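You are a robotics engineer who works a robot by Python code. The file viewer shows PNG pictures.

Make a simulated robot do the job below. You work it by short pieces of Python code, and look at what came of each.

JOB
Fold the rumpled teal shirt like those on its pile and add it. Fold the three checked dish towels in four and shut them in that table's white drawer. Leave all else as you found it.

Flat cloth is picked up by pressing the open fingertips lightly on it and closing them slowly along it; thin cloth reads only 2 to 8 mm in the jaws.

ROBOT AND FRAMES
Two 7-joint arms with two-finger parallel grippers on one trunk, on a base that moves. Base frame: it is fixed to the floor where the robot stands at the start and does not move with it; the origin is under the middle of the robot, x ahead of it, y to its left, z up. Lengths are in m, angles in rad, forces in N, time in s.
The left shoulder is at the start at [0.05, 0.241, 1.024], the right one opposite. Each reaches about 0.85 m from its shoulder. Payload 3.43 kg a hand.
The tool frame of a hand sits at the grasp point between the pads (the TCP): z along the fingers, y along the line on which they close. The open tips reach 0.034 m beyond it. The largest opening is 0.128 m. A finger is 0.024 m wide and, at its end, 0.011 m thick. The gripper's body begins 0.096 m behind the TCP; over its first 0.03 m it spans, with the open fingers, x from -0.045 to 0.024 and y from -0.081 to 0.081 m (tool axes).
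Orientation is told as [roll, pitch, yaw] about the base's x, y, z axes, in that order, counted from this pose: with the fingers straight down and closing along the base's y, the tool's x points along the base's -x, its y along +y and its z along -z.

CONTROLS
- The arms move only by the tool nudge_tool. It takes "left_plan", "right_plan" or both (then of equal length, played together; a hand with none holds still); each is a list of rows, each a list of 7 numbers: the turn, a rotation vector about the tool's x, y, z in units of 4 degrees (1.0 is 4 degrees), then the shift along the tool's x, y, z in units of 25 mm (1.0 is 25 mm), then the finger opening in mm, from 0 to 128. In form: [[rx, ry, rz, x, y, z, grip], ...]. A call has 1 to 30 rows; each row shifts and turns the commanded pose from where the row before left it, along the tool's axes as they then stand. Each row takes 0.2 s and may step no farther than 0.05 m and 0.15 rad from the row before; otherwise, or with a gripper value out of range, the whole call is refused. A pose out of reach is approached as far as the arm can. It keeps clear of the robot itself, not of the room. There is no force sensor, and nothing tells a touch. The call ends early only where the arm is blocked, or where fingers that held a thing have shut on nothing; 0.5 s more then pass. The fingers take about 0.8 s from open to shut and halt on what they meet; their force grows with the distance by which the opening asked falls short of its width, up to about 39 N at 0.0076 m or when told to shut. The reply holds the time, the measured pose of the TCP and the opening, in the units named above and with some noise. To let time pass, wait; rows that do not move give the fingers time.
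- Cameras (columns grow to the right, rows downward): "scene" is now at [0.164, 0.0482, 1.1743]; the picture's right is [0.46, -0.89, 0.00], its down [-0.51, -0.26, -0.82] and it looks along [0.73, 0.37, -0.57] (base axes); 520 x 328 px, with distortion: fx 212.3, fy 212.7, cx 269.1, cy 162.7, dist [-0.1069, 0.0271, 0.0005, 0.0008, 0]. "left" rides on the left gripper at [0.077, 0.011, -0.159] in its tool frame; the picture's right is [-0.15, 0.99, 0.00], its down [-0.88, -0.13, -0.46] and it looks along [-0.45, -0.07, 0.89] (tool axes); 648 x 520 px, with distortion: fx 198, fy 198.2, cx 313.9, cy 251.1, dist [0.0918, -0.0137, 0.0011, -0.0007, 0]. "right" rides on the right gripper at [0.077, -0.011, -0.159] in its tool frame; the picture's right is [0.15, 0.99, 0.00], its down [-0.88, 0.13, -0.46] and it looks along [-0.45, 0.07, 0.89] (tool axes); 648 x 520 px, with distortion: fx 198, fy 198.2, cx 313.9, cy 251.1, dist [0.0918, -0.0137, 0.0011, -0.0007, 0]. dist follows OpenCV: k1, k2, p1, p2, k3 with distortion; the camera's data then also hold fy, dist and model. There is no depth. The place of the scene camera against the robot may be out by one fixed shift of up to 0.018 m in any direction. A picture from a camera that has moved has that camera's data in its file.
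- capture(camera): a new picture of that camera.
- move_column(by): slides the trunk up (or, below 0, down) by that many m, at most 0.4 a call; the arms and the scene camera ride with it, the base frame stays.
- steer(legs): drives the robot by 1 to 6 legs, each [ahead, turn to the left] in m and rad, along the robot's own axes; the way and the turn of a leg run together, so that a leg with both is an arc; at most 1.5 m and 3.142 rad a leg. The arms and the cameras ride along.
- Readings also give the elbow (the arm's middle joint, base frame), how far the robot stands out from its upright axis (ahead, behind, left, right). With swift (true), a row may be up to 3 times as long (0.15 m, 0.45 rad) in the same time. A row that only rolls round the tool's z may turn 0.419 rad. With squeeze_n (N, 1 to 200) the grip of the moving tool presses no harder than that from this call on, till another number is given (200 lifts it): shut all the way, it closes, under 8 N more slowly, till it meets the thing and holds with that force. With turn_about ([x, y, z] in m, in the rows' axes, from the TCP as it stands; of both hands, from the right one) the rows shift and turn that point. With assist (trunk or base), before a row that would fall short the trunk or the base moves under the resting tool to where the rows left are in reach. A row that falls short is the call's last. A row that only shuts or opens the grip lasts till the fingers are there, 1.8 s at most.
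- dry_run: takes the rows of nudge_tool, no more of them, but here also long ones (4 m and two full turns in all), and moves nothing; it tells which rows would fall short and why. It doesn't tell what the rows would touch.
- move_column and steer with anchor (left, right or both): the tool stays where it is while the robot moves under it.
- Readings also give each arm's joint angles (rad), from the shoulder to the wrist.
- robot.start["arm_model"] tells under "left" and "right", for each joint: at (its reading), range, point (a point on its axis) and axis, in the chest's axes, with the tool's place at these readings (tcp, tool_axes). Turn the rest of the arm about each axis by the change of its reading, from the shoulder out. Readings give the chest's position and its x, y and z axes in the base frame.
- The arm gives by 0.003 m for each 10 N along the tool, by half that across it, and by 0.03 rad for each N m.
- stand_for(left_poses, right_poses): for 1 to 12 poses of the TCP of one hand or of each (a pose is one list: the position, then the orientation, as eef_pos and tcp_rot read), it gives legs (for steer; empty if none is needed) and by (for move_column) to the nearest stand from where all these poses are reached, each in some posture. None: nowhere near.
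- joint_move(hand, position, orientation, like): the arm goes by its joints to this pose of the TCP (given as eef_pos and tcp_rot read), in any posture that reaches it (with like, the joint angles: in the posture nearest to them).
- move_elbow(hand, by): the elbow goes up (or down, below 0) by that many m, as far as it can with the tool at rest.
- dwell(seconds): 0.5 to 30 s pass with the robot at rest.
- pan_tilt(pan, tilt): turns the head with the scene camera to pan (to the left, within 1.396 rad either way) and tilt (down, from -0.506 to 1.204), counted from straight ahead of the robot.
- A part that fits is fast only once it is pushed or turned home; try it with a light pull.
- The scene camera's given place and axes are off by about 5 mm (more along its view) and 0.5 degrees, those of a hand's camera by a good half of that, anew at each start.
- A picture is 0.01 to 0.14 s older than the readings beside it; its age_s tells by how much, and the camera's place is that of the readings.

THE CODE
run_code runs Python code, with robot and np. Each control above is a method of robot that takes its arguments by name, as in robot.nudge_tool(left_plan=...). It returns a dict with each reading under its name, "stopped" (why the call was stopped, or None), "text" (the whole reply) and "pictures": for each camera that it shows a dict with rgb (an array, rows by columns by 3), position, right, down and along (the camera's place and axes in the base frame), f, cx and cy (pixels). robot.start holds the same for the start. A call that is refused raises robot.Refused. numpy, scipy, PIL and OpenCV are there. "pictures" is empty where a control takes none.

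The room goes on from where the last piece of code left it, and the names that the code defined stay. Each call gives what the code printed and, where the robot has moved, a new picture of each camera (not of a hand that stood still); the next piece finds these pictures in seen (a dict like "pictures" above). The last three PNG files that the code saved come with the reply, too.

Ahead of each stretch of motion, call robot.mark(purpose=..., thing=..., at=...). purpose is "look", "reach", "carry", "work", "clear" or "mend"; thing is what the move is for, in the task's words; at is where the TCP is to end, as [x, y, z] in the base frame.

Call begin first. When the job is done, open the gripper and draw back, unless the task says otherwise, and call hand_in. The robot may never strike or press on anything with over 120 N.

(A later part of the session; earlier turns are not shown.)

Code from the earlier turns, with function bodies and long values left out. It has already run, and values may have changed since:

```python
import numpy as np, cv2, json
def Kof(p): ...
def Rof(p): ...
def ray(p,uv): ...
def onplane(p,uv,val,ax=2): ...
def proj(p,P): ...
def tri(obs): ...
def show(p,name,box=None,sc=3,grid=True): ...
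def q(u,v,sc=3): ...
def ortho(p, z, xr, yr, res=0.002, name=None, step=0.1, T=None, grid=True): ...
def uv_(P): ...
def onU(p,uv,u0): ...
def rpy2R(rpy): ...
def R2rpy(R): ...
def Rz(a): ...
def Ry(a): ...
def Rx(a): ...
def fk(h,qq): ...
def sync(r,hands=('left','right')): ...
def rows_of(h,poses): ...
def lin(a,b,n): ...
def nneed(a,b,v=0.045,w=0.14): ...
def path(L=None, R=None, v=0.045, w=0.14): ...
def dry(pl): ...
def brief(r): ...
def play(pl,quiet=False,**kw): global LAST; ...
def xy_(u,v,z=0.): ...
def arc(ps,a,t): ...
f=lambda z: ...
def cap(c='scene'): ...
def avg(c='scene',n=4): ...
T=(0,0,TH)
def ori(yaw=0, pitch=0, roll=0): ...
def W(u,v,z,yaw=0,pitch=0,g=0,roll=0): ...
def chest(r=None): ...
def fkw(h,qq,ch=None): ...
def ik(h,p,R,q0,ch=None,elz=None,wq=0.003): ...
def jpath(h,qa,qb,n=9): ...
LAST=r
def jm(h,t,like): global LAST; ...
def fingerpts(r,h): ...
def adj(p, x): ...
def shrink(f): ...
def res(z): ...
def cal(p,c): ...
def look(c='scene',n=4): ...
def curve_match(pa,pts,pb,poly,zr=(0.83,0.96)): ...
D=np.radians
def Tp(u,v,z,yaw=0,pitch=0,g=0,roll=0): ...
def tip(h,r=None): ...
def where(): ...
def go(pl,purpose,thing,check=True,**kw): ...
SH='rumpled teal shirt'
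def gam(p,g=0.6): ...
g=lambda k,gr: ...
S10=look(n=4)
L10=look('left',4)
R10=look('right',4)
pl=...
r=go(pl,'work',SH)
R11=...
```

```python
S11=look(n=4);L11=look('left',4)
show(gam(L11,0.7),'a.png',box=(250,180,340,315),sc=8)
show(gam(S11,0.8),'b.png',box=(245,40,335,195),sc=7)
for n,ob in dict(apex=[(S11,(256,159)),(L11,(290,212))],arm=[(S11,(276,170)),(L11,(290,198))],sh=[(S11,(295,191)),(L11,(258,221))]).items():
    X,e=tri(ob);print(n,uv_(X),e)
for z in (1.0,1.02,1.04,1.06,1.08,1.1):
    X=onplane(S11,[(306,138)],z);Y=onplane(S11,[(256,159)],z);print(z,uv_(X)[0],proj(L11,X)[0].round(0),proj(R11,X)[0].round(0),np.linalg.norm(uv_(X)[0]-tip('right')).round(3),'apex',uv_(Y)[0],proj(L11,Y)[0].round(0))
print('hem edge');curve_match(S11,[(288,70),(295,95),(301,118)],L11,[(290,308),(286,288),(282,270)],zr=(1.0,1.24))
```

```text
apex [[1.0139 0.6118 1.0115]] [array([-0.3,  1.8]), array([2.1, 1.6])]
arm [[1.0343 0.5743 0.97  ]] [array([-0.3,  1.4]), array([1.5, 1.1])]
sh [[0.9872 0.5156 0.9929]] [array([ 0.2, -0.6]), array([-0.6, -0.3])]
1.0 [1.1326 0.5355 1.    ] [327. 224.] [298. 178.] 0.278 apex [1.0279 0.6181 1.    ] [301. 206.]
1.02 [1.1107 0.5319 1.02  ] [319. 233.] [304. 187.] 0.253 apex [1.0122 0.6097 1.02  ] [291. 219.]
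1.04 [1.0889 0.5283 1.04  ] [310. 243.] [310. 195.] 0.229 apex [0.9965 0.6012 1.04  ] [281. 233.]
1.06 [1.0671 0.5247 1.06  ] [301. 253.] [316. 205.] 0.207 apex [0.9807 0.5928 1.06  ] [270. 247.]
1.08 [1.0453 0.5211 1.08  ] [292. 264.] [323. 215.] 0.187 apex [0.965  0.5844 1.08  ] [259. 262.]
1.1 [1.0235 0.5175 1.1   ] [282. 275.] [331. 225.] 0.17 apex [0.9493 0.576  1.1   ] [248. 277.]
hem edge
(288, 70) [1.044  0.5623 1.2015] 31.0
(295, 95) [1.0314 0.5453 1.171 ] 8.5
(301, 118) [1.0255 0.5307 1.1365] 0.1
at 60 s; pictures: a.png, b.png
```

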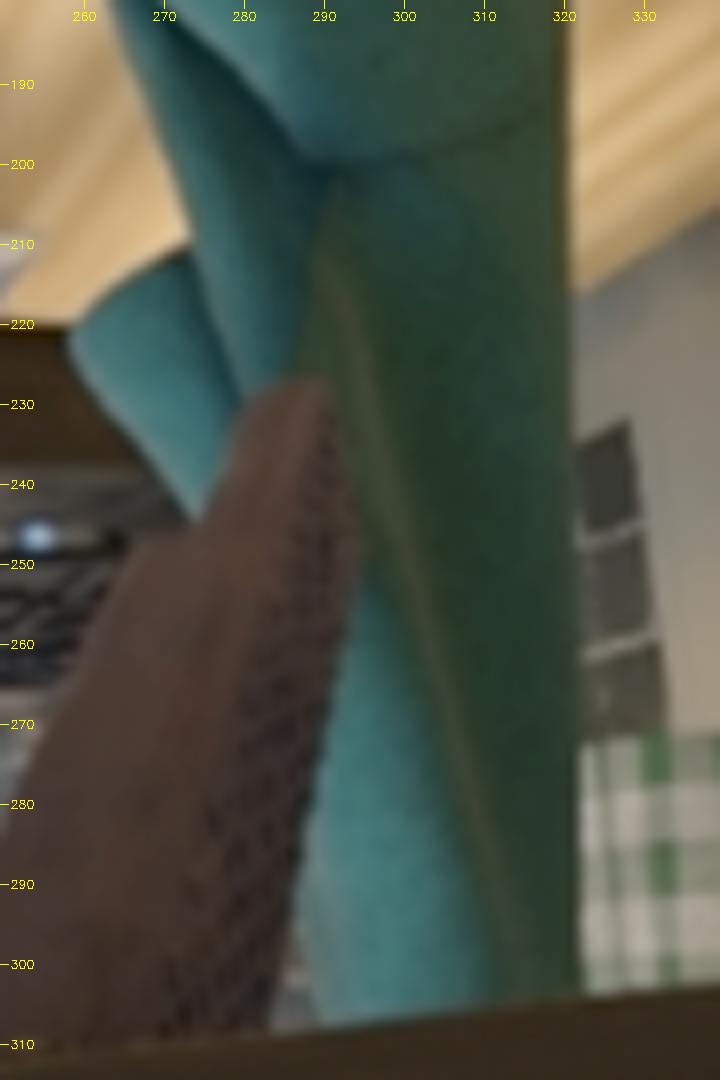

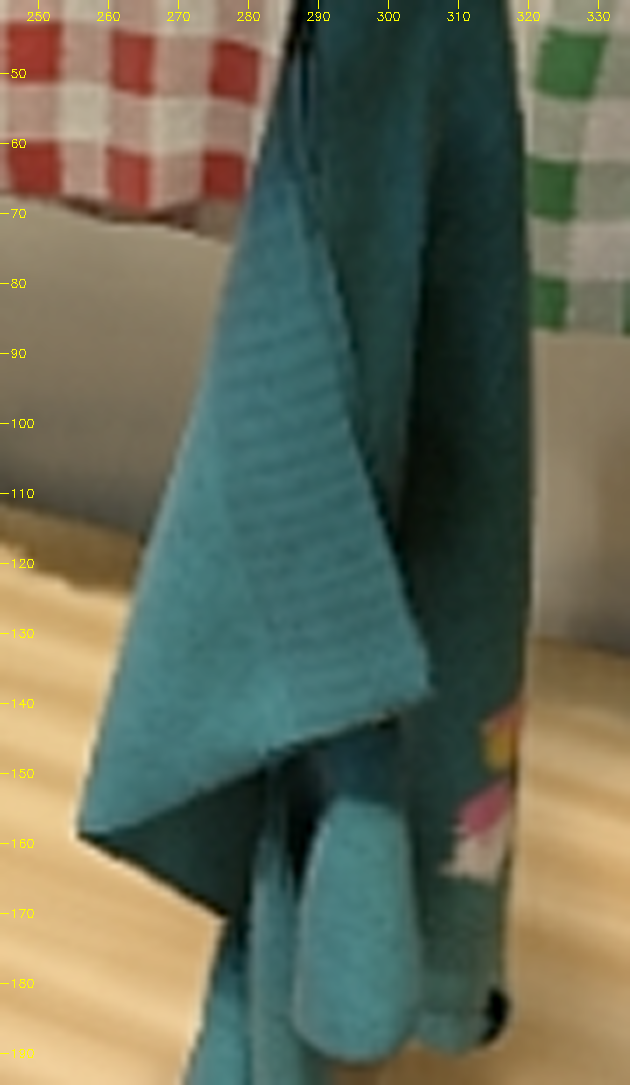

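```python
az=D(-70);dv=np.array([np.cos(az)*np.sin(D(60)),np.sin(az)*np.sin(D(60)),-np.cos(D(60))])
c=np.array([1.022,0.588,1.018])
g=lambda k,gr:Tp(*(c-k*dv),-70,60,gr)
pl=path(L=[g(0.055,46),g(0,46)],v=[0.035,0.02])
r=go(pl,'reach',SH)
if r:
    a=look('left',2);show(gam(a,0.55),'a.png',box=(240,140,400,310),sc=6)
    b=look(n=2);show(gam(b,0.8),'b.png',box=(190,80,340,240),sc=6)
```

```text
DRY 6 every row is in reach
t 61.6 stopped None base [0.5629, 0.4997, 0.237] chest z 1.2147 out [0.5, 0.28, 0.59, 0.3]
  left [0.9464 0.714  1.0355] [-0.003 -1.047 -1.114] gap 0.0467 err mm [1.  0.4 0.5] 0.005 q [1.391, 1.234, -1.574, 2.079, 2.234, -0.62, -0.963] el [0.603, 1.053, 1.193]
  right [0.9822 0.6558 1.2977] [-0.003  0.23   2.665] gap 0.0026 err mm [-0.8  0.2 -0.4] 0.004 q [2.552, -0.269, -2.122, 0.831, -0.609, 1.765, 1.595] el [0.812, 0.415, 1.453]
left tip [1.0231 0.5883 1.0185] elbow [0.7051 0.9875 1.193 ]
right tip [1.0493 0.5503 1.2646] elbow [0.8494 0.3319 1.453 ]
at 62 s; pictures: scene, left, a.png, b.png
```

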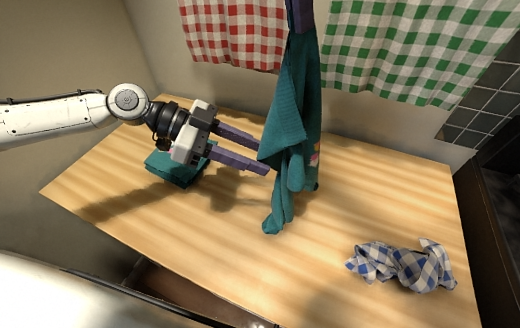

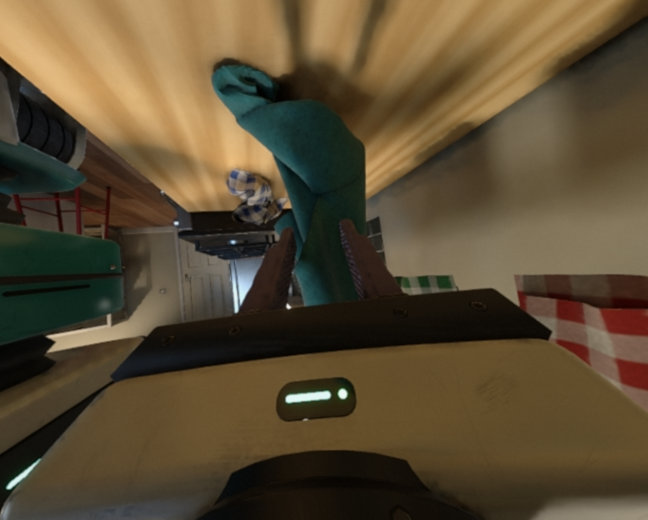

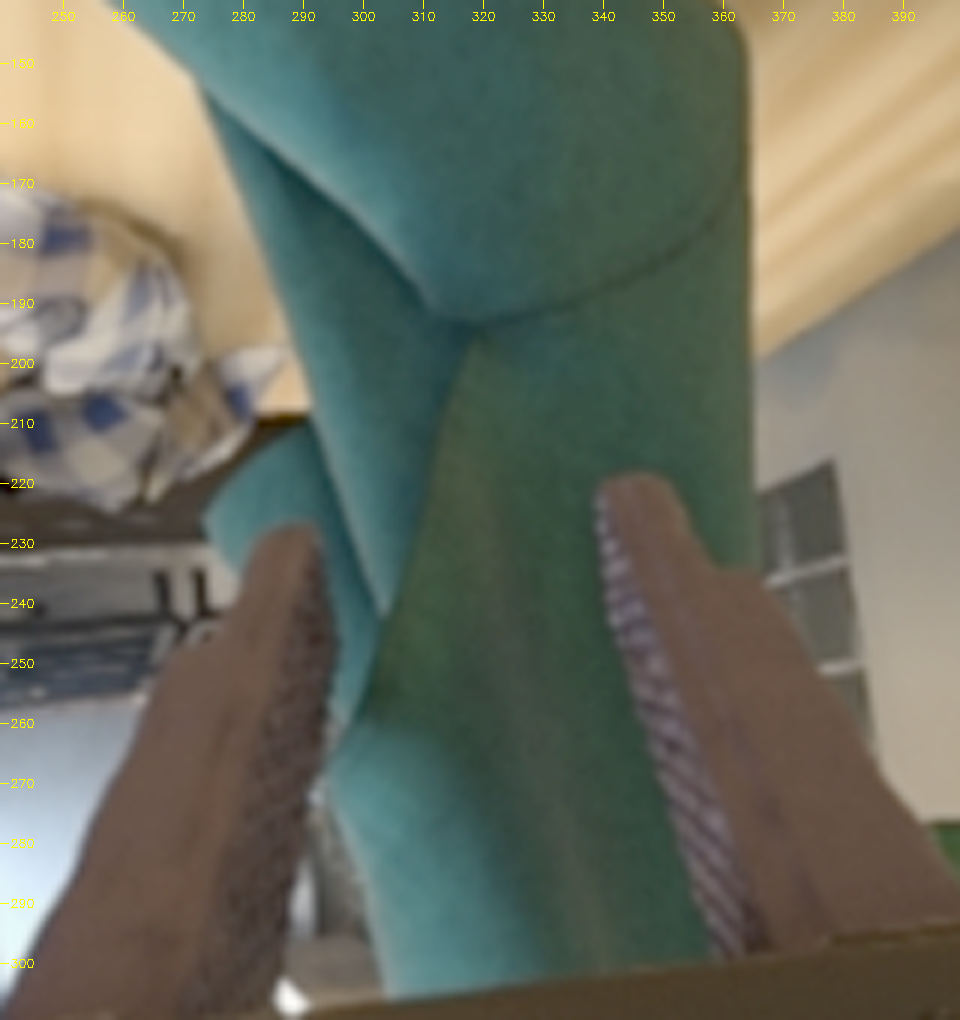

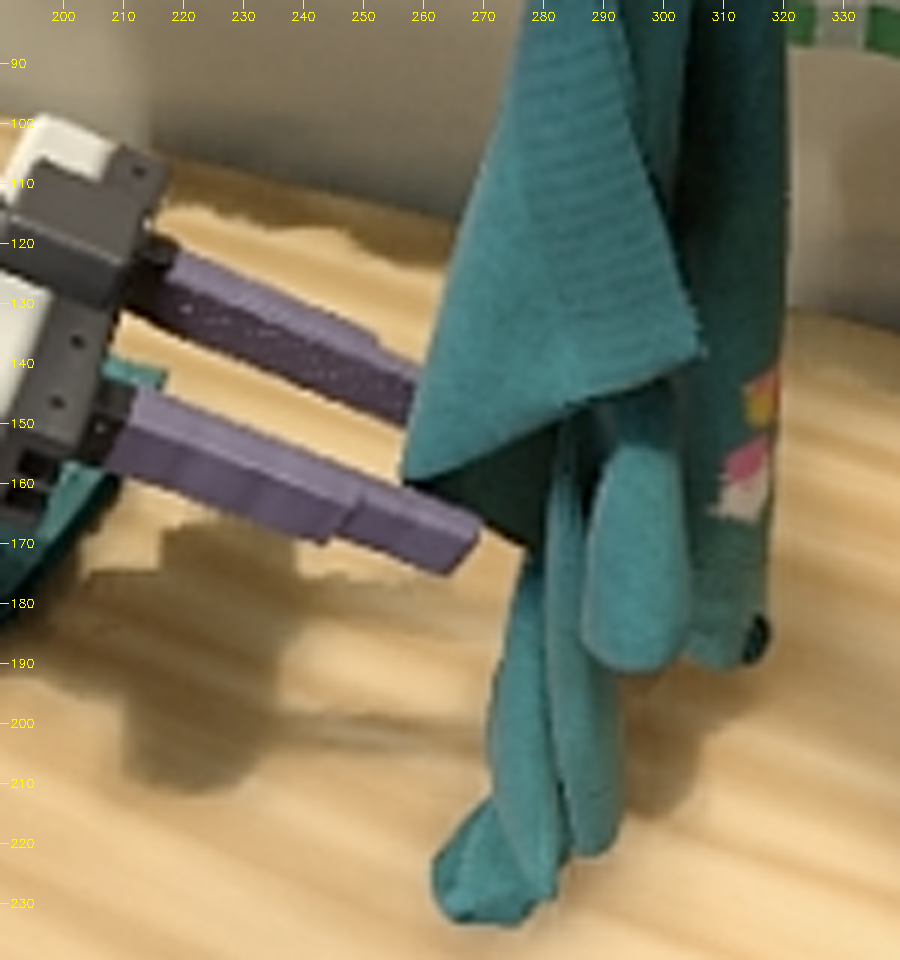

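```python
L12=look('left',3);S12=look(n=3)
for n,ob in dict(apex=[(S12,(256.5,159.5)),(L12,(299,261))],apex2=[(S12,(256.5,159.5)),(L12,(294,268))],arm=[(S12,(277,171)),(L12,(318,194))],arm3=[(L11,(291,200)),(L12,(318,194))]).items():
    X,e=tri(ob);print(n,uv_(X),e,proj(L11,X))
for z in np.arange(1.03,1.13,0.01):
    Y=onplane(S12,[(256.5,159.5)],z);X=onplane(S12,[(306.5,138)],z);print(round(z,2),uv_(Y)[0],proj(L12,Y)[0].round(0),proj(L11,Y)[0].round(0),np.linalg.norm(uv_(Y)[0]-tip('right')).round(3),'corner',uv_(X)[0],proj(L12,X)[0].round(0),proj(R11,X)[0].round(0))
show(gam(L12,0.6),'a.png',box=(250,160,390,312),sc=7)
```

```text
apex [[0.9973 0.6003 1.0422]] [array([ 0.1, -1. ]), array([-1.8, -1.2])] [[281.3103 234.7656]]
apex2 [[0.9925 0.5977 1.0481]] [array([ 0.1, -1. ]), array([-1.6, -1.1])] [[278.0981 238.9443]]
arm [[1.0364 0.5721 0.9708]] [array([-0. ,  0.1]), array([0.1, 0.1])] [[292.0701 200.1757]]
arm3 [[1.0389 0.5635 0.9671]] [array([0.2, 0.3]), array([-0.4, -0.4])] [[291.233 200.284]]
1.03 [1.0044 0.6045 1.03  ] [304. 245.] [286. 226.] 0.245 corner [1.1016 0.5294 1.03  ] [358. 245.] [307. 190.]
1.04 [0.9966 0.6004 1.04  ] [296. 258.] [281. 233.] 0.236 corner [1.0906 0.5276 1.04  ] [352. 253.] [310. 194.]
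1.05 [0.9887 0.5962 1.05  ] [288. 269.] [276. 240.] 0.228 corner [1.0797 0.5258 1.05  ] [345. 261.] [313. 199.]
1.06 [0.9809 0.592  1.06  ] [281. 281.] [270. 248.] 0.22 corner [1.0688 0.524  1.06  ] [338. 269.] [316. 204.]
1.07 [0.973  0.5879 1.07  ] [273. 293.] [265. 255.] 0.212 corner [1.0579 0.5222 1.07  ] [332. 277.] [320. 209.]
1.08 [0.9652 0.5837 1.08  ] [265. 305.] [259. 262.] 0.206 corner [1.0469 0.5205 1.08  ] [325. 285.] [323. 214.]
1.09 [0.9574 0.5796 1.09  ] [258. 317.] [254. 270.] 0.199 corner [1.036  0.5187 1.09  ] [318. 294.] [327. 219.]
1.1 [0.9495 0.5754 1.1   ] [250. 328.] [248. 277.] 0.194 corner [1.0251 0.5169 1.1   ] [311. 303.] [331. 224.]
1.11 [0.9417 0.5712 1.11  ] [242. 340.] [242. 285.] 0.19 corner [1.0142 0.5151 1.11  ] [303. 312.] [335. 230.]
1.12 [0.9338 0.5671 1.12  ] [234. 352.] [236. 293.] 0.186 corner [1.0032 0.5134 1.12  ] [296. 321.] [339. 236.]
at 62 s; pictures: a.png
```

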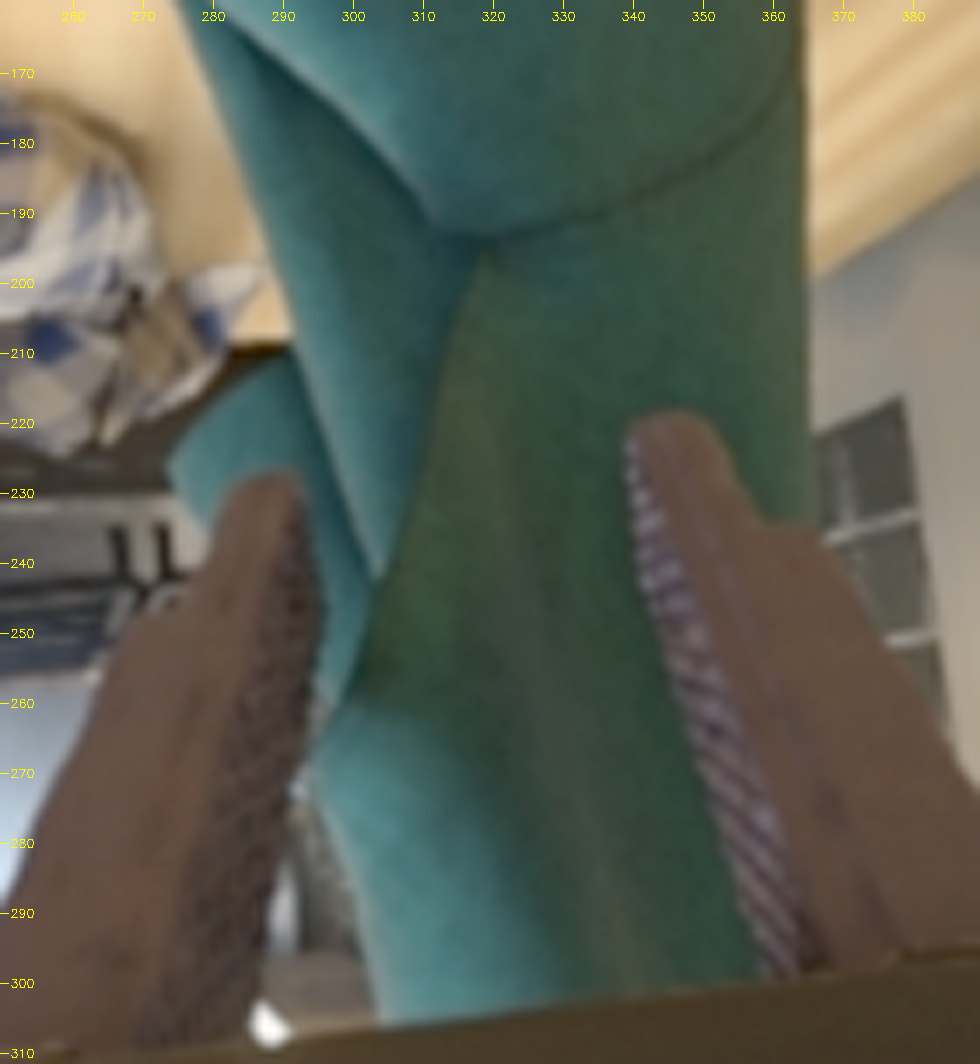

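```python
pl=path(L=[Tp(1.000,0.592,1.027,-63,62,56),Tp(1.006,0.583,1.052,-57,62,56)],v=0.018)
pl['left']+=[Tp(1.007,0.581,1.052,-57,62,56),Tp(1.007,0.581,1.052,-57,62,0),Tp(1.007,0.581,1.052,-57,62,0)]
r=go(pl,'reach',SH)
if r:
    a=look('left',2);show(gam(a,0.55),'a.png',box=(240,140,400,310),sc=6)
    b=look(n=2);show(gam(b,0.8),'b.png',box=(190,80,340,240),sc=6)
```

```text
DRY 7 every row is in reach
t 64.4 stopped None base [0.5629, 0.4997, 0.237] chest z 1.2147 out [0.5, 0.28, 0.6, 0.3]
  left [0.9259 0.7025 1.0683] [ 0.007 -1.087 -0.899] gap 0.0035 err mm [0.7 0.5 0.3] 0.006 q [1.501, 1.36, -1.646, 2.356, 1.742, -0.41, -0.323] el [0.566, 1.058, 1.207]
  right [0.9824 0.6556 1.2976] [-0.003  0.23   2.665] gap 0.0026 err mm [-0.6  0.  -0.5] 0.004 q [2.552, -0.269, -2.122, 0.831, -0.609, 1.765, 1.595] el [0.812, 0.415, 1.453]
left tip [1.0079 0.5814 1.0525] elbow [0.6688 0.9962 1.207 ]
right tip [1.0495 0.5501 1.2645] elbow [0.8494 0.3319 1.453 ]
at 65 s; pictures: scene, left, a.png, b.png
```

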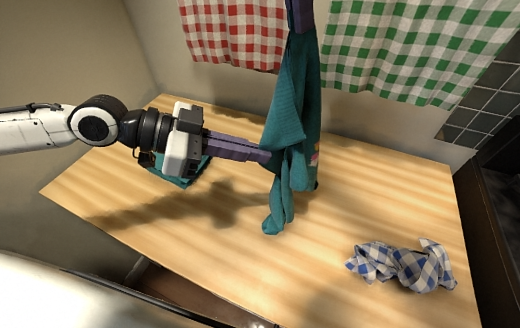

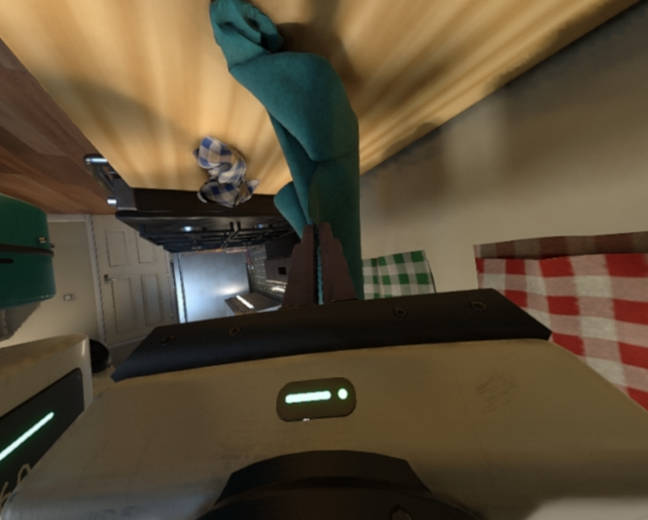

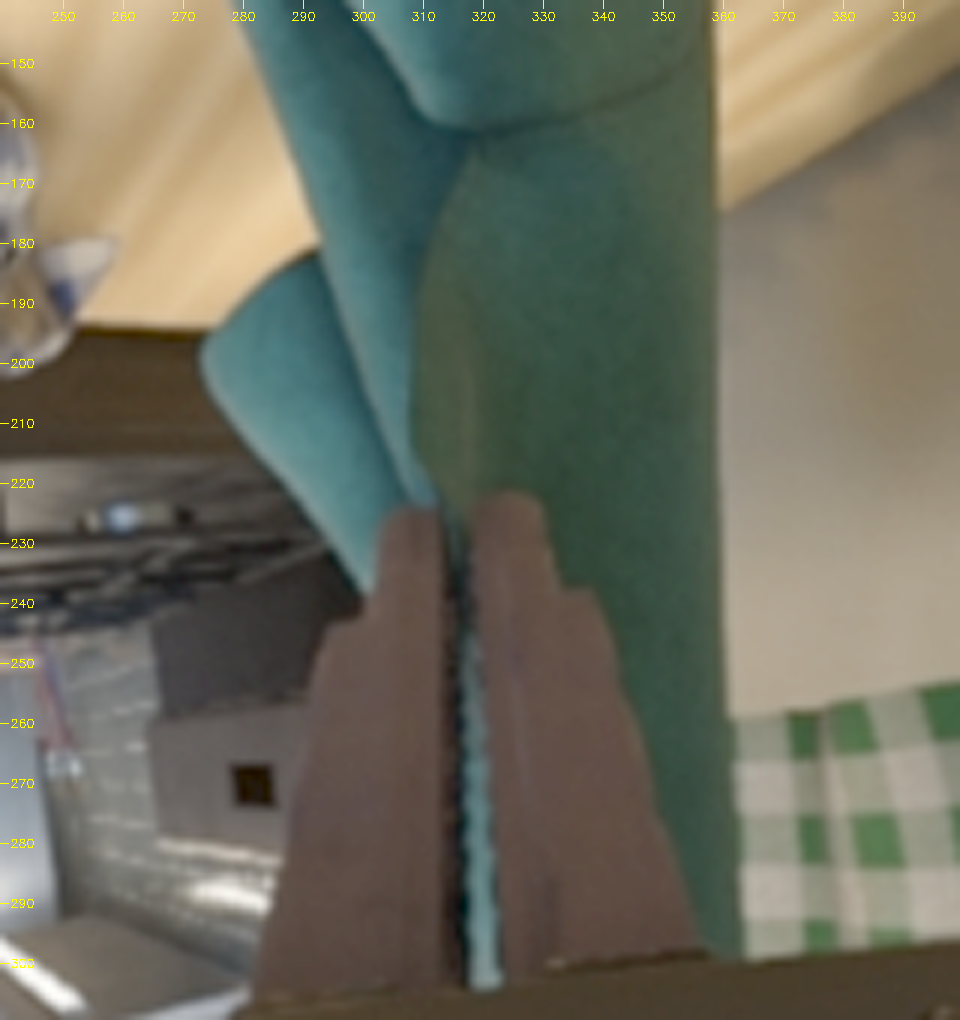

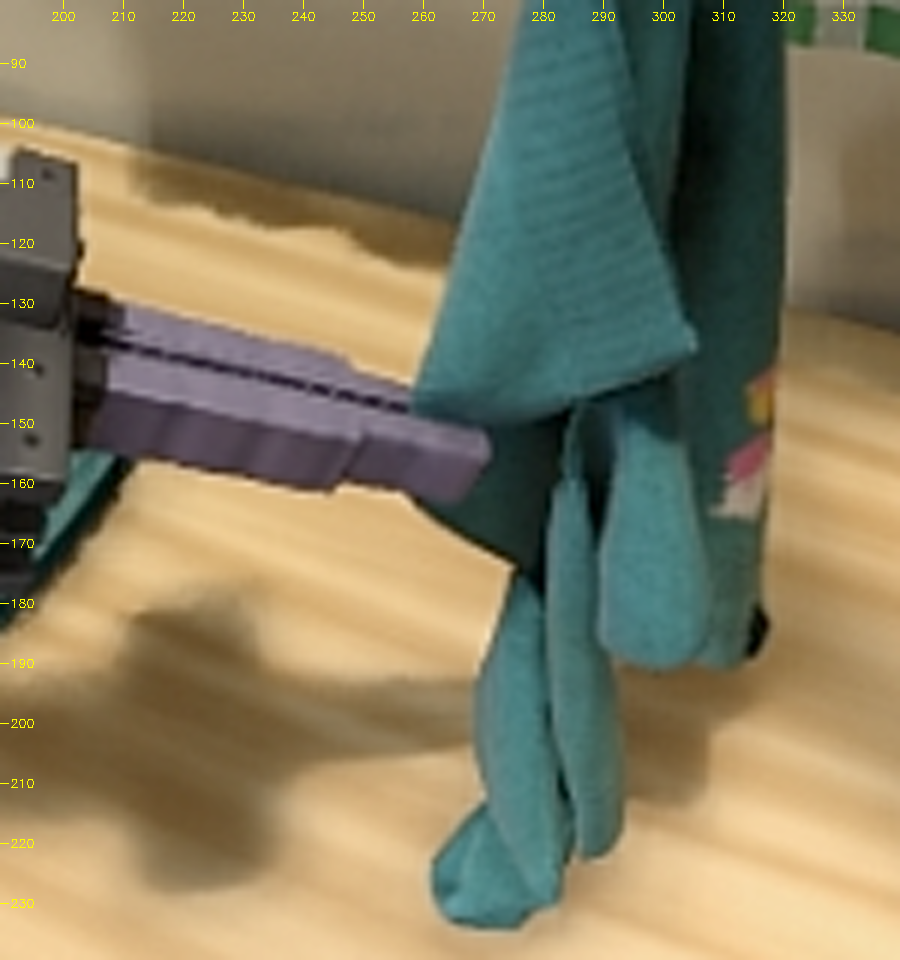

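```python
pl=path(L=[Tp(0.995,0.665,1.13,-75,62,0),Tp(0.97,0.705,1.245,-90,60,0)],R=[Tp(1.02,0.53,1.29,-150,-25,0),Tp(0.97,0.51,1.335,-90,-30,0)])
print([round(float(np.linalg.norm(a[0]+0.034*a[1][:,2]-b[0]-0.034*b[1][:,2])),3) for a,b in zip(pl['left'],pl['right'])])
r=go(pl,'work',SH)
if r:
    robot.dwell(seconds=1.0)
    S13=look(n=2);show(gam(S13,0.8),'a.png',box=(110,0,400,290),sc=4)
    L13=look('left',2);show(gam(L13,0.6),'b.png',box=(170,0,470,320),sc=3)
    R13=look('right',2);show(gam(R13,0.6),'c.png',box=(170,60,470,320),sc=3)
```

```text
[0.215, 0.211, 0.209, 0.207, 0.207, 0.207, 0.208, 0.211, 0.208, 0.207, 0.206, 0.206, 0.207, 0.208, 0.211, 0.215]
DRY 16 every row is in reach
t 69.0 stopped None base [0.563, 0.4997, 0.237] chest z 1.214 out [0.48, 0.28, 0.59, 0.42]
  left [0.8928 0.8279 1.2622] [ 0.002 -1.044 -1.475] gap 0.0035 err mm [1.  0.3 0.2] 0.004 q [1.791, 1.22, -1.314, 1.581, 2.651, -1.6, -1.052] el [0.604, 1.052, 1.246]
  right [0.9161 0.587  1.3648] [-0.002  0.522 -1.471] gap 0.0026 err mm [ 0.2 -0.4  0.4] 0.002 q [2.391, 0.454, -1.496, 1.464, -0.71, 1.513, -0.19] el [0.884, 0.209, 1.425]
left tip [0.9709 0.7052 1.2451] elbow [0.706  0.9864 1.246 ]
right tip [0.9701 0.5096 1.3353] elbow [0.9004 0.1197 1.425 ]
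at 73 s; pictures: scene, right, left, a.png, b.png, c.png
```

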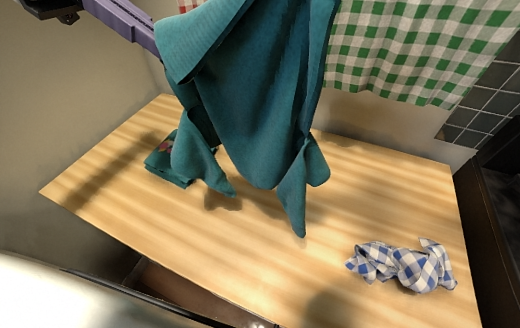

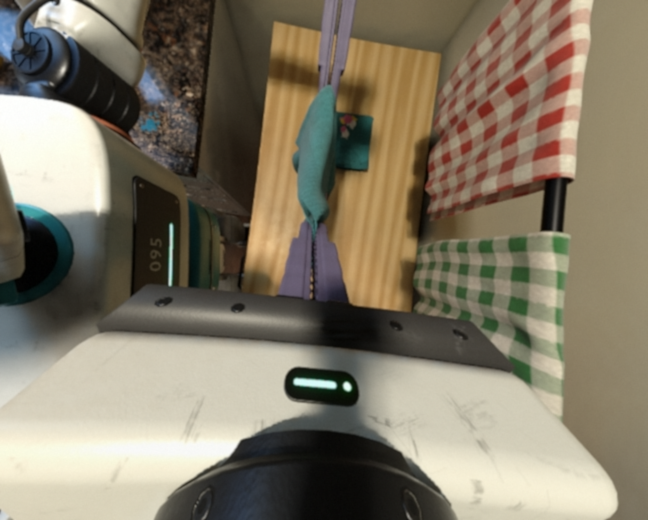

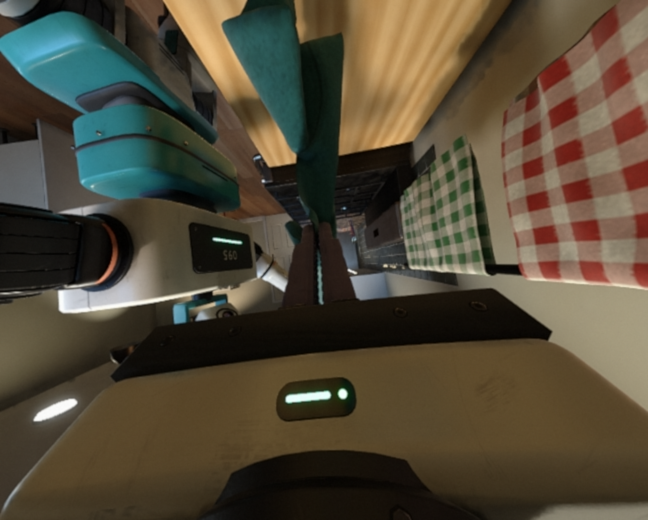

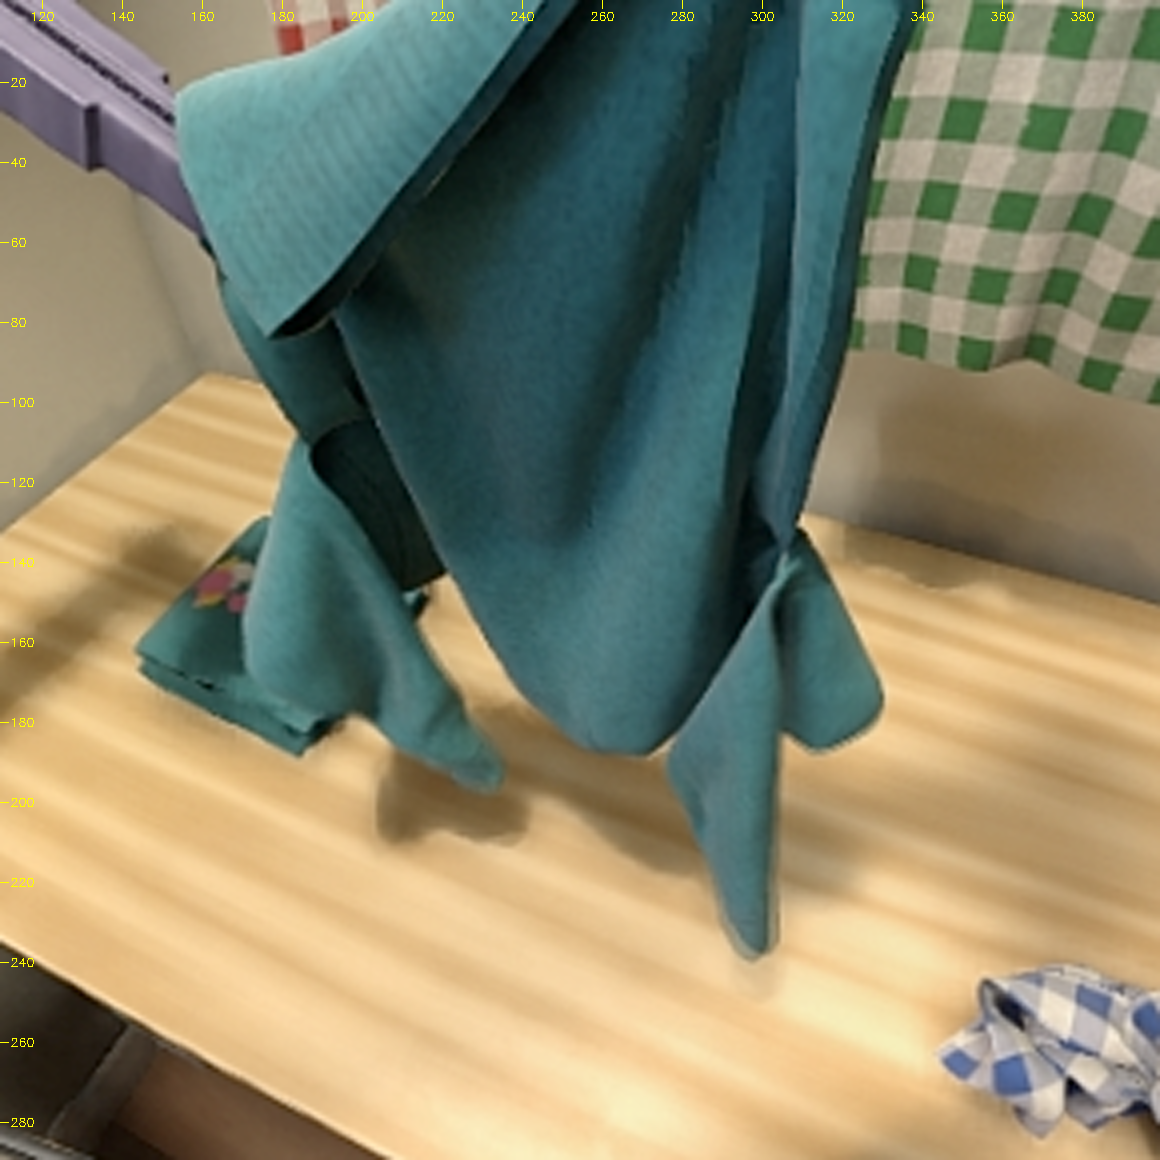

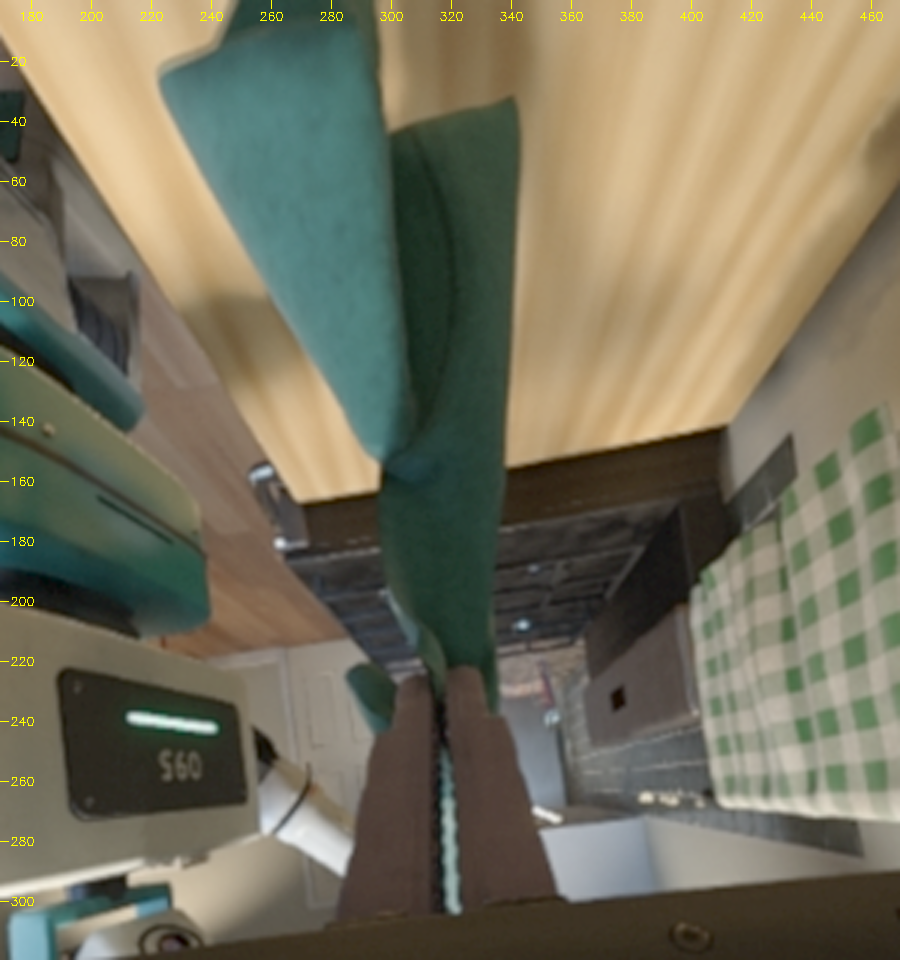

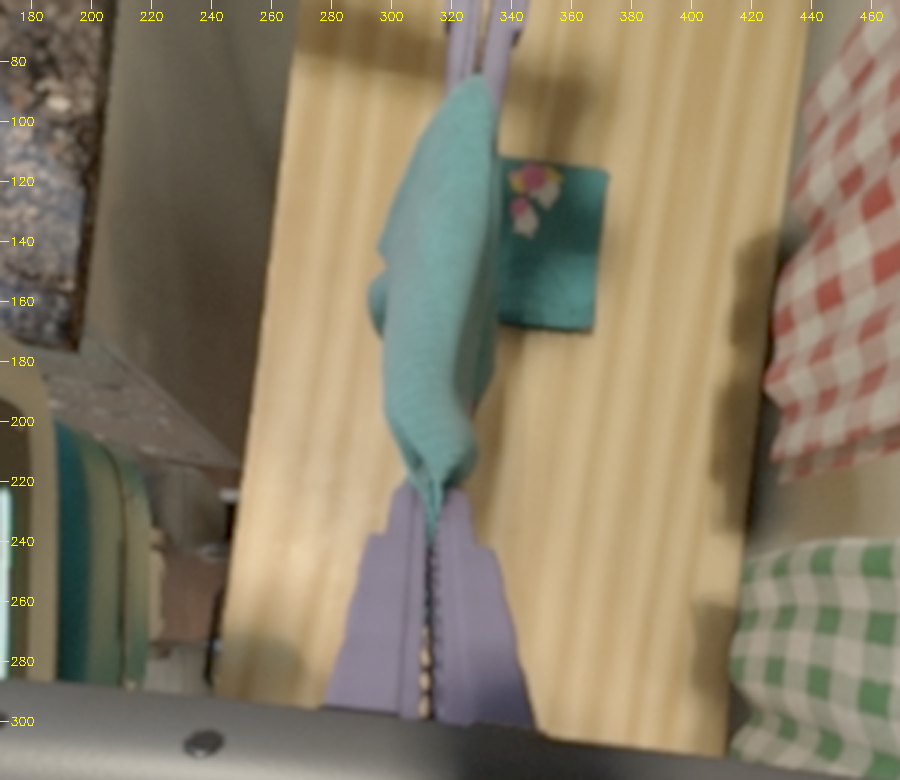

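```python
for u0 in (0.94,0.97,1.0): print(u0,uv_(onU(S13,[(265,188),(298,238),(233,196),(187,110),(306,137)],u0))[:,1:].ravel())
print(tri([(S13,(187,110)),(L13,(299,153))]),tri([(S13,(177,83)),(L13,(286,222))]))
def laypath():
    Lw=[Tp(0.92,0.705,1.16,-90,55,0,-5),Tp(0.885,0.705,1.085,-90,50,0,-10),Tp(0.99,0.705,0.985,-90,42,0,-10),Tp(1.085,0.703,0.89,-90,35,0,-10),Tp(1.11,0.70,0.862,-90,30,0,-10)]
    Rw=[Tp(0.92,0.505,1.25,-90,-28,0,-12),Tp(0.885,0.505,1.175,-90,-25,0,-20),Tp(0.99,0.505,1.075,-90,-22,0,-12),Tp(1.10,0.505,0.97,-90,-20,0,0),Tp(1.20,0.503,0.868,-90,-18,0,12)]
    return path(L=Lw,R=Rw,v=0.035)
pl=laypath();dry(pl)
print([round(float(np.linalg.norm(a[0]+0.034*a[1][:,2]-b[0]-0.034*b[1][:,2])),3) for a,b in zip(pl['left'],pl['right'])])
```

```text
0.94 [0.5586 1.0435 0.4842 0.8882 0.6315 0.9733 0.6742 1.1727 0.5038 1.1785]
0.97 [0.5726 0.9941 0.4859 0.8133 0.6575 0.9124 0.7072 1.1445 0.5088 1.1512]
1.0 [0.5866 0.9446 0.4877 0.7384 0.6834 0.8514 0.7402 1.1162 0.5138 1.124 ]
(array([0.8878, 0.7896, 1.1534]), [array([ 0.5, -0.6]), array([-1.1, -0.6])]) (array([0.862 , 0.7578, 1.2191]), [array([ 0.2, -0.3]), array([-0.3, -0.2])])
DRY 20 every row is in reach
[0.216, 0.218, 0.219, 0.219, 0.219, 0.219, 0.219, 0.219, 0.219, 0.219, 0.219, 0.218, 0.217, 0.216, 0.215, 0.214, 0.21, 0.209, 0.211, 0.217]
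at 73 s; pictures: scene
```

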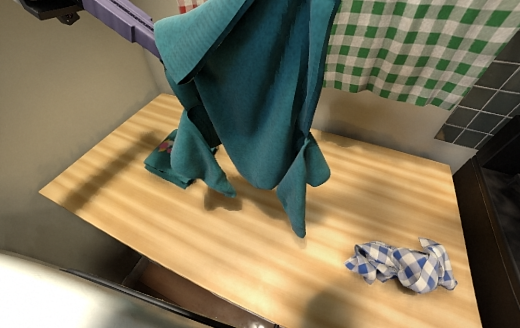

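```python
Lw=[Tp(0.875,0.705,1.24,-90,55,0,-10),Tp(0.895,0.705,1.075,-90,50,0,-10),Tp(0.995,0.705,0.98,-90,42,0,-10),Tp(1.085,0.703,0.89,-90,35,0,-10),Tp(1.112,0.70,0.860,-90,30,0,-10)]
Rw=[Tp(0.875,0.505,1.33,-90,-28,0,-22),Tp(0.895,0.505,1.165,-90,-25,0,-20),Tp(0.995,0.505,1.07,-90,-22,0,-12),Tp(1.10,0.505,0.965,-90,-20,0,0),Tp(1.20,0.503,0.866,-90,-18,0,12)]
pl=path(L=Lw,R=Rw,v=[0.025,0.03,0.035,0.035,0.035])
r=go(pl,'work',SH)
if r:
    S14=look(n=3);show(gam(S14,0.8),'a.png',box=(150,70,400,290),sc=5)
    L14=look('left',2);show(gam(L14,0.6),'b.png',box=(120,40,500,320),sc=3)
    R14=look('right',2);show(gam(R14,0.6),'c.png',box=(60,40,440,320),sc=3)
```

```text
DRY 23 every row is in reach
t 78.1 stopped None base [0.5629, 0.4997, 0.237] chest z 1.2135 out [0.64, 0.28, 0.45, 0.38]
  left [1.0415 0.8248 0.8897] [-0.169 -0.52  -1.477] gap 0.0035 err mm [0.7 0.  0.7] 0.007 q [1.398, 0.567, -1.679, 0.909, 2.124, -1.424, -1.52] el [0.779, 0.956, 1.165]
  right [1.1383 0.6094 0.8979] [ 0.209  0.314 -1.47 ] gap 0.0026 err mm [0.5 0.  0.3] 0.001 q [1.663, 0.281, -2.047, 1.307, -1.417, 0.791, -0.405] el [0.977, 0.283, 1.232]
left tip [1.1128 0.7001 0.8606] elbow [0.8705 0.8735 1.165 ]
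right tip [1.2005 0.503  0.8663] elbow [1.0004 0.184  1.232 ]
at 79 s; pictures: scene, right, left, a.png, b.png, c.png
```

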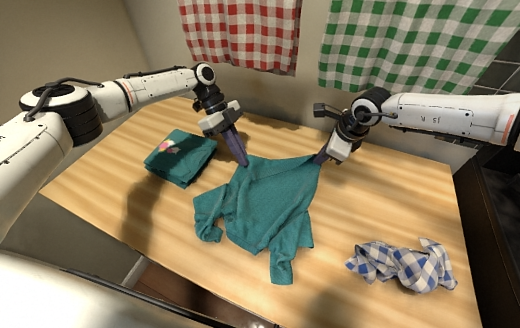

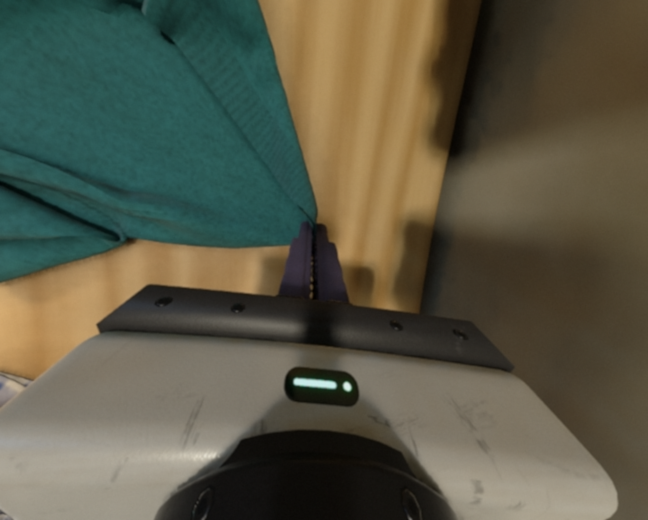

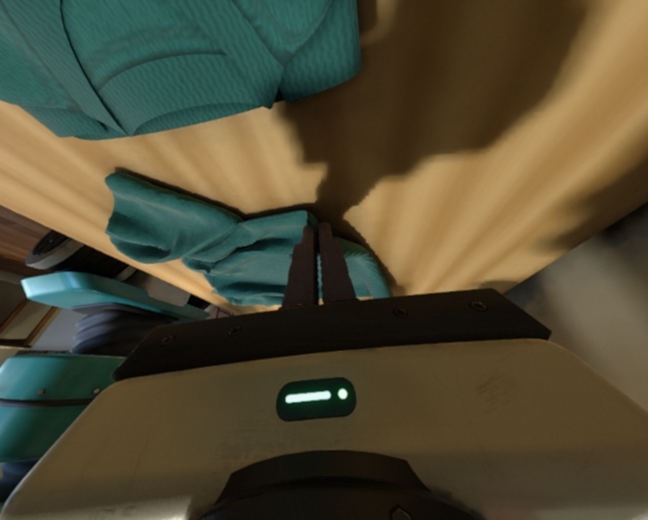

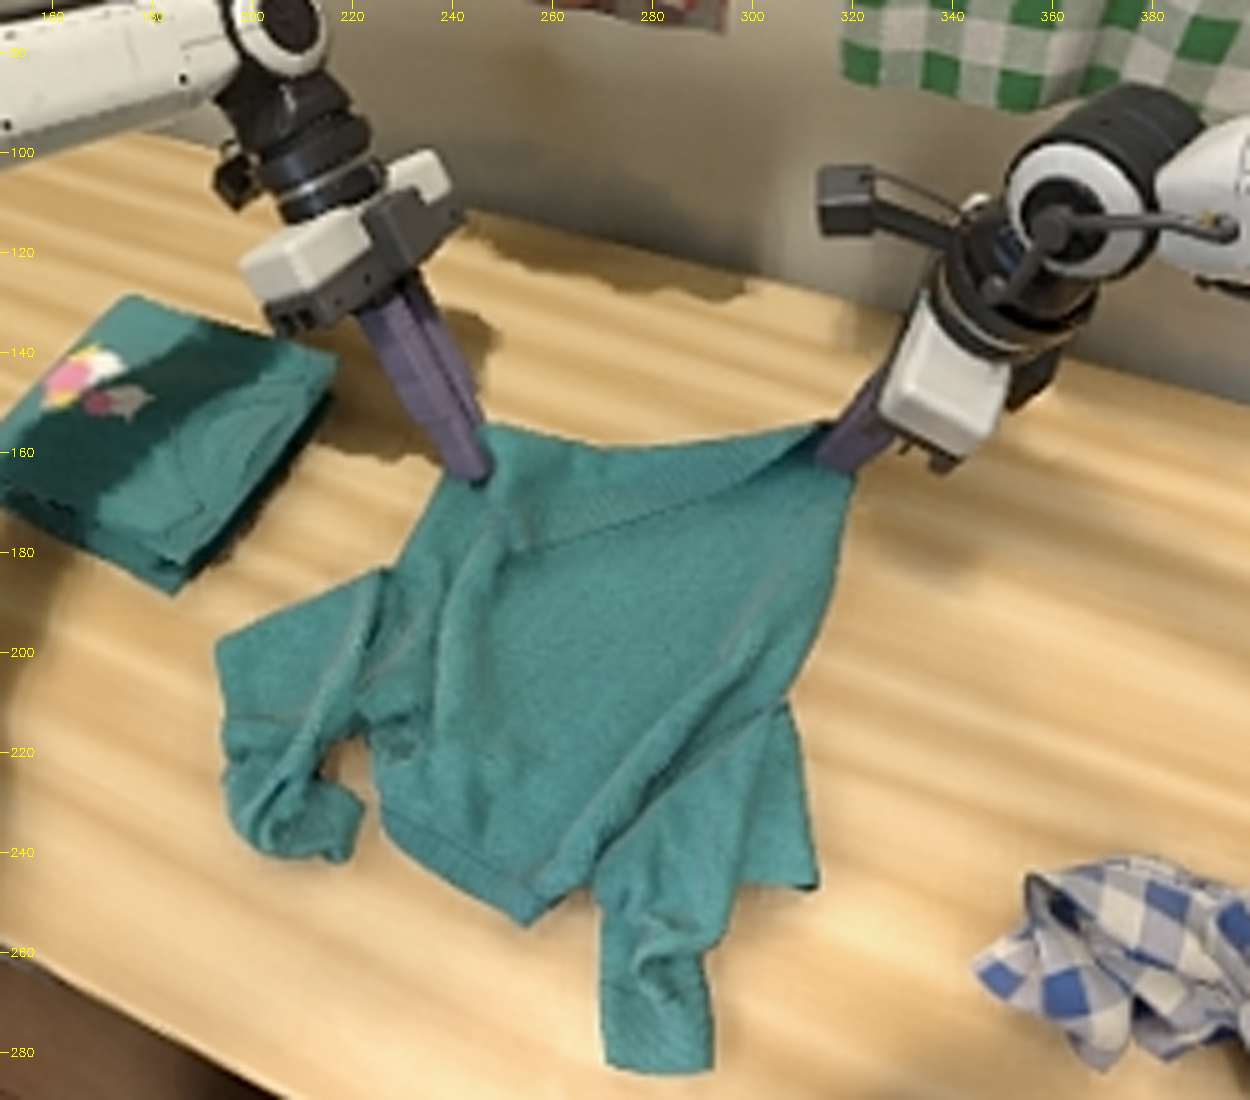

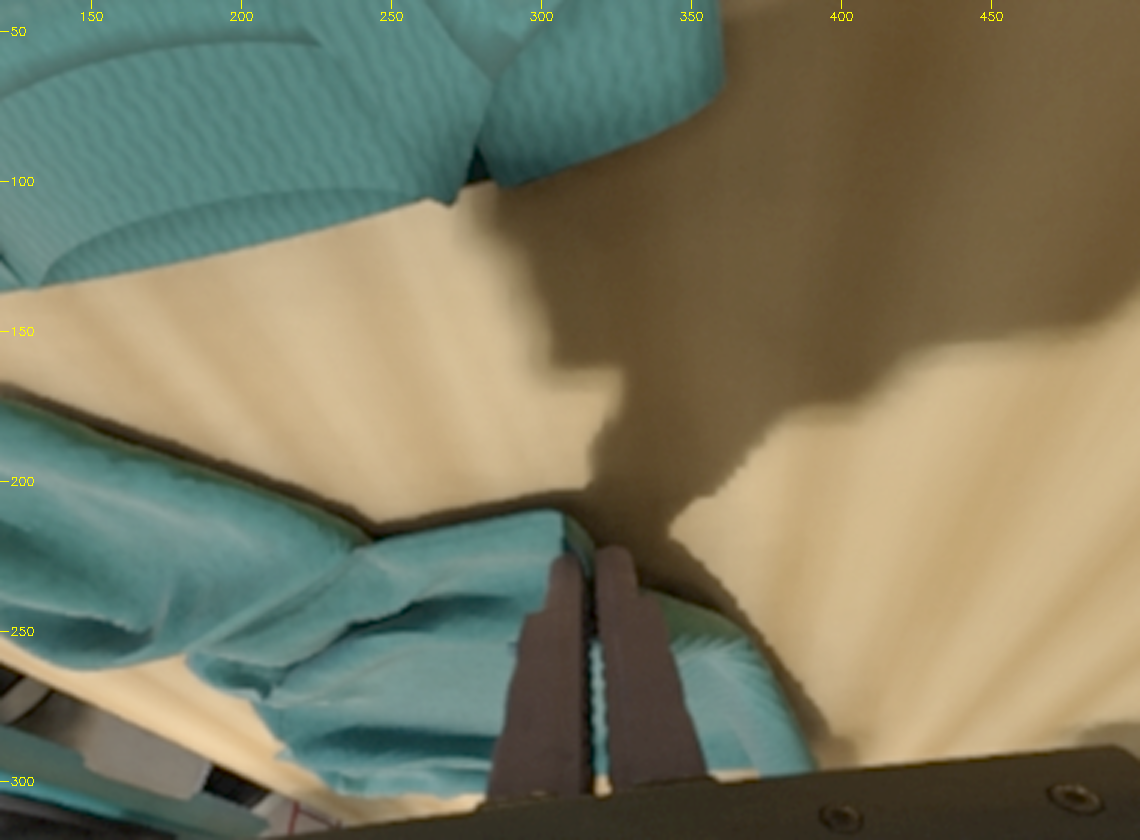

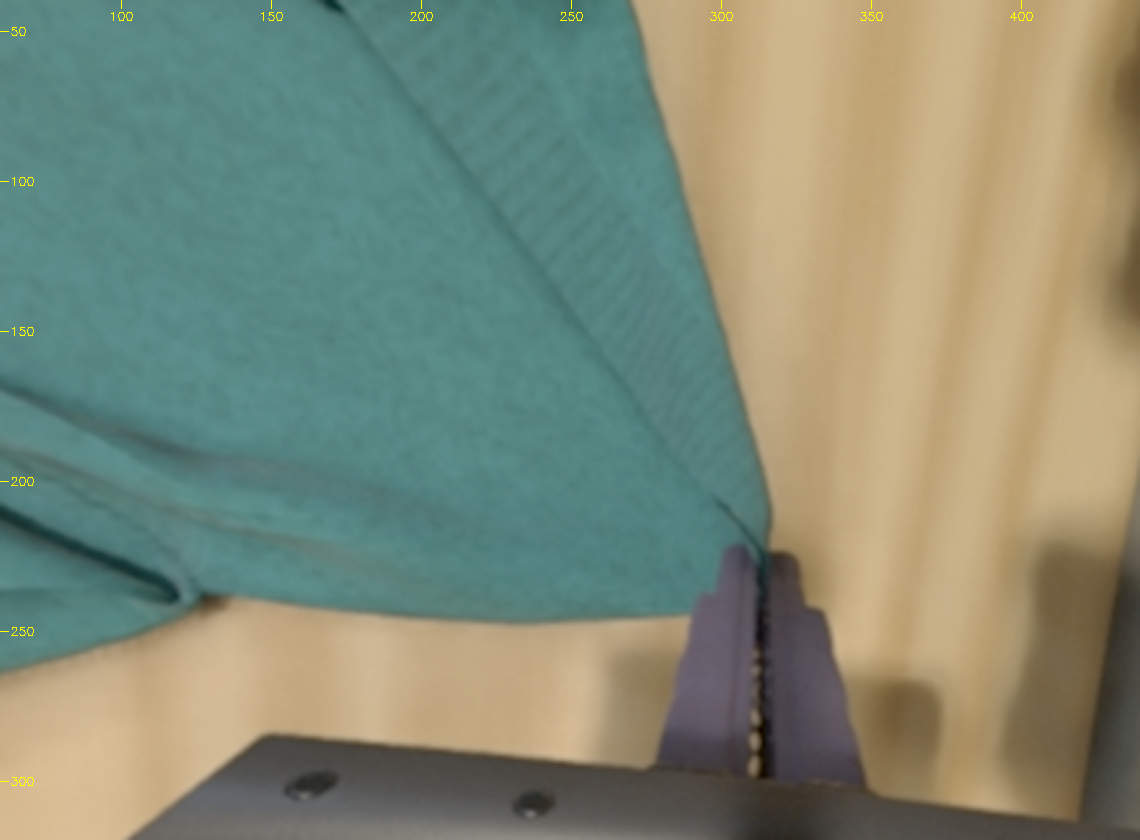

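```python
def top(p,name='a.png',z=0.848,ur=(0.76,1.30),vr=(0.30,0.90),res=0.0005,g=0.85):
    return ortho(gam(p,g),z,ur,vr,res=res,T=T,step=0.05,name=name)
S14=look(n=8)
top(S14);top(R14,'b.png');top(L14,'c.png');
```

```text
at 79 s; pictures: a.png, b.png, c.png
```

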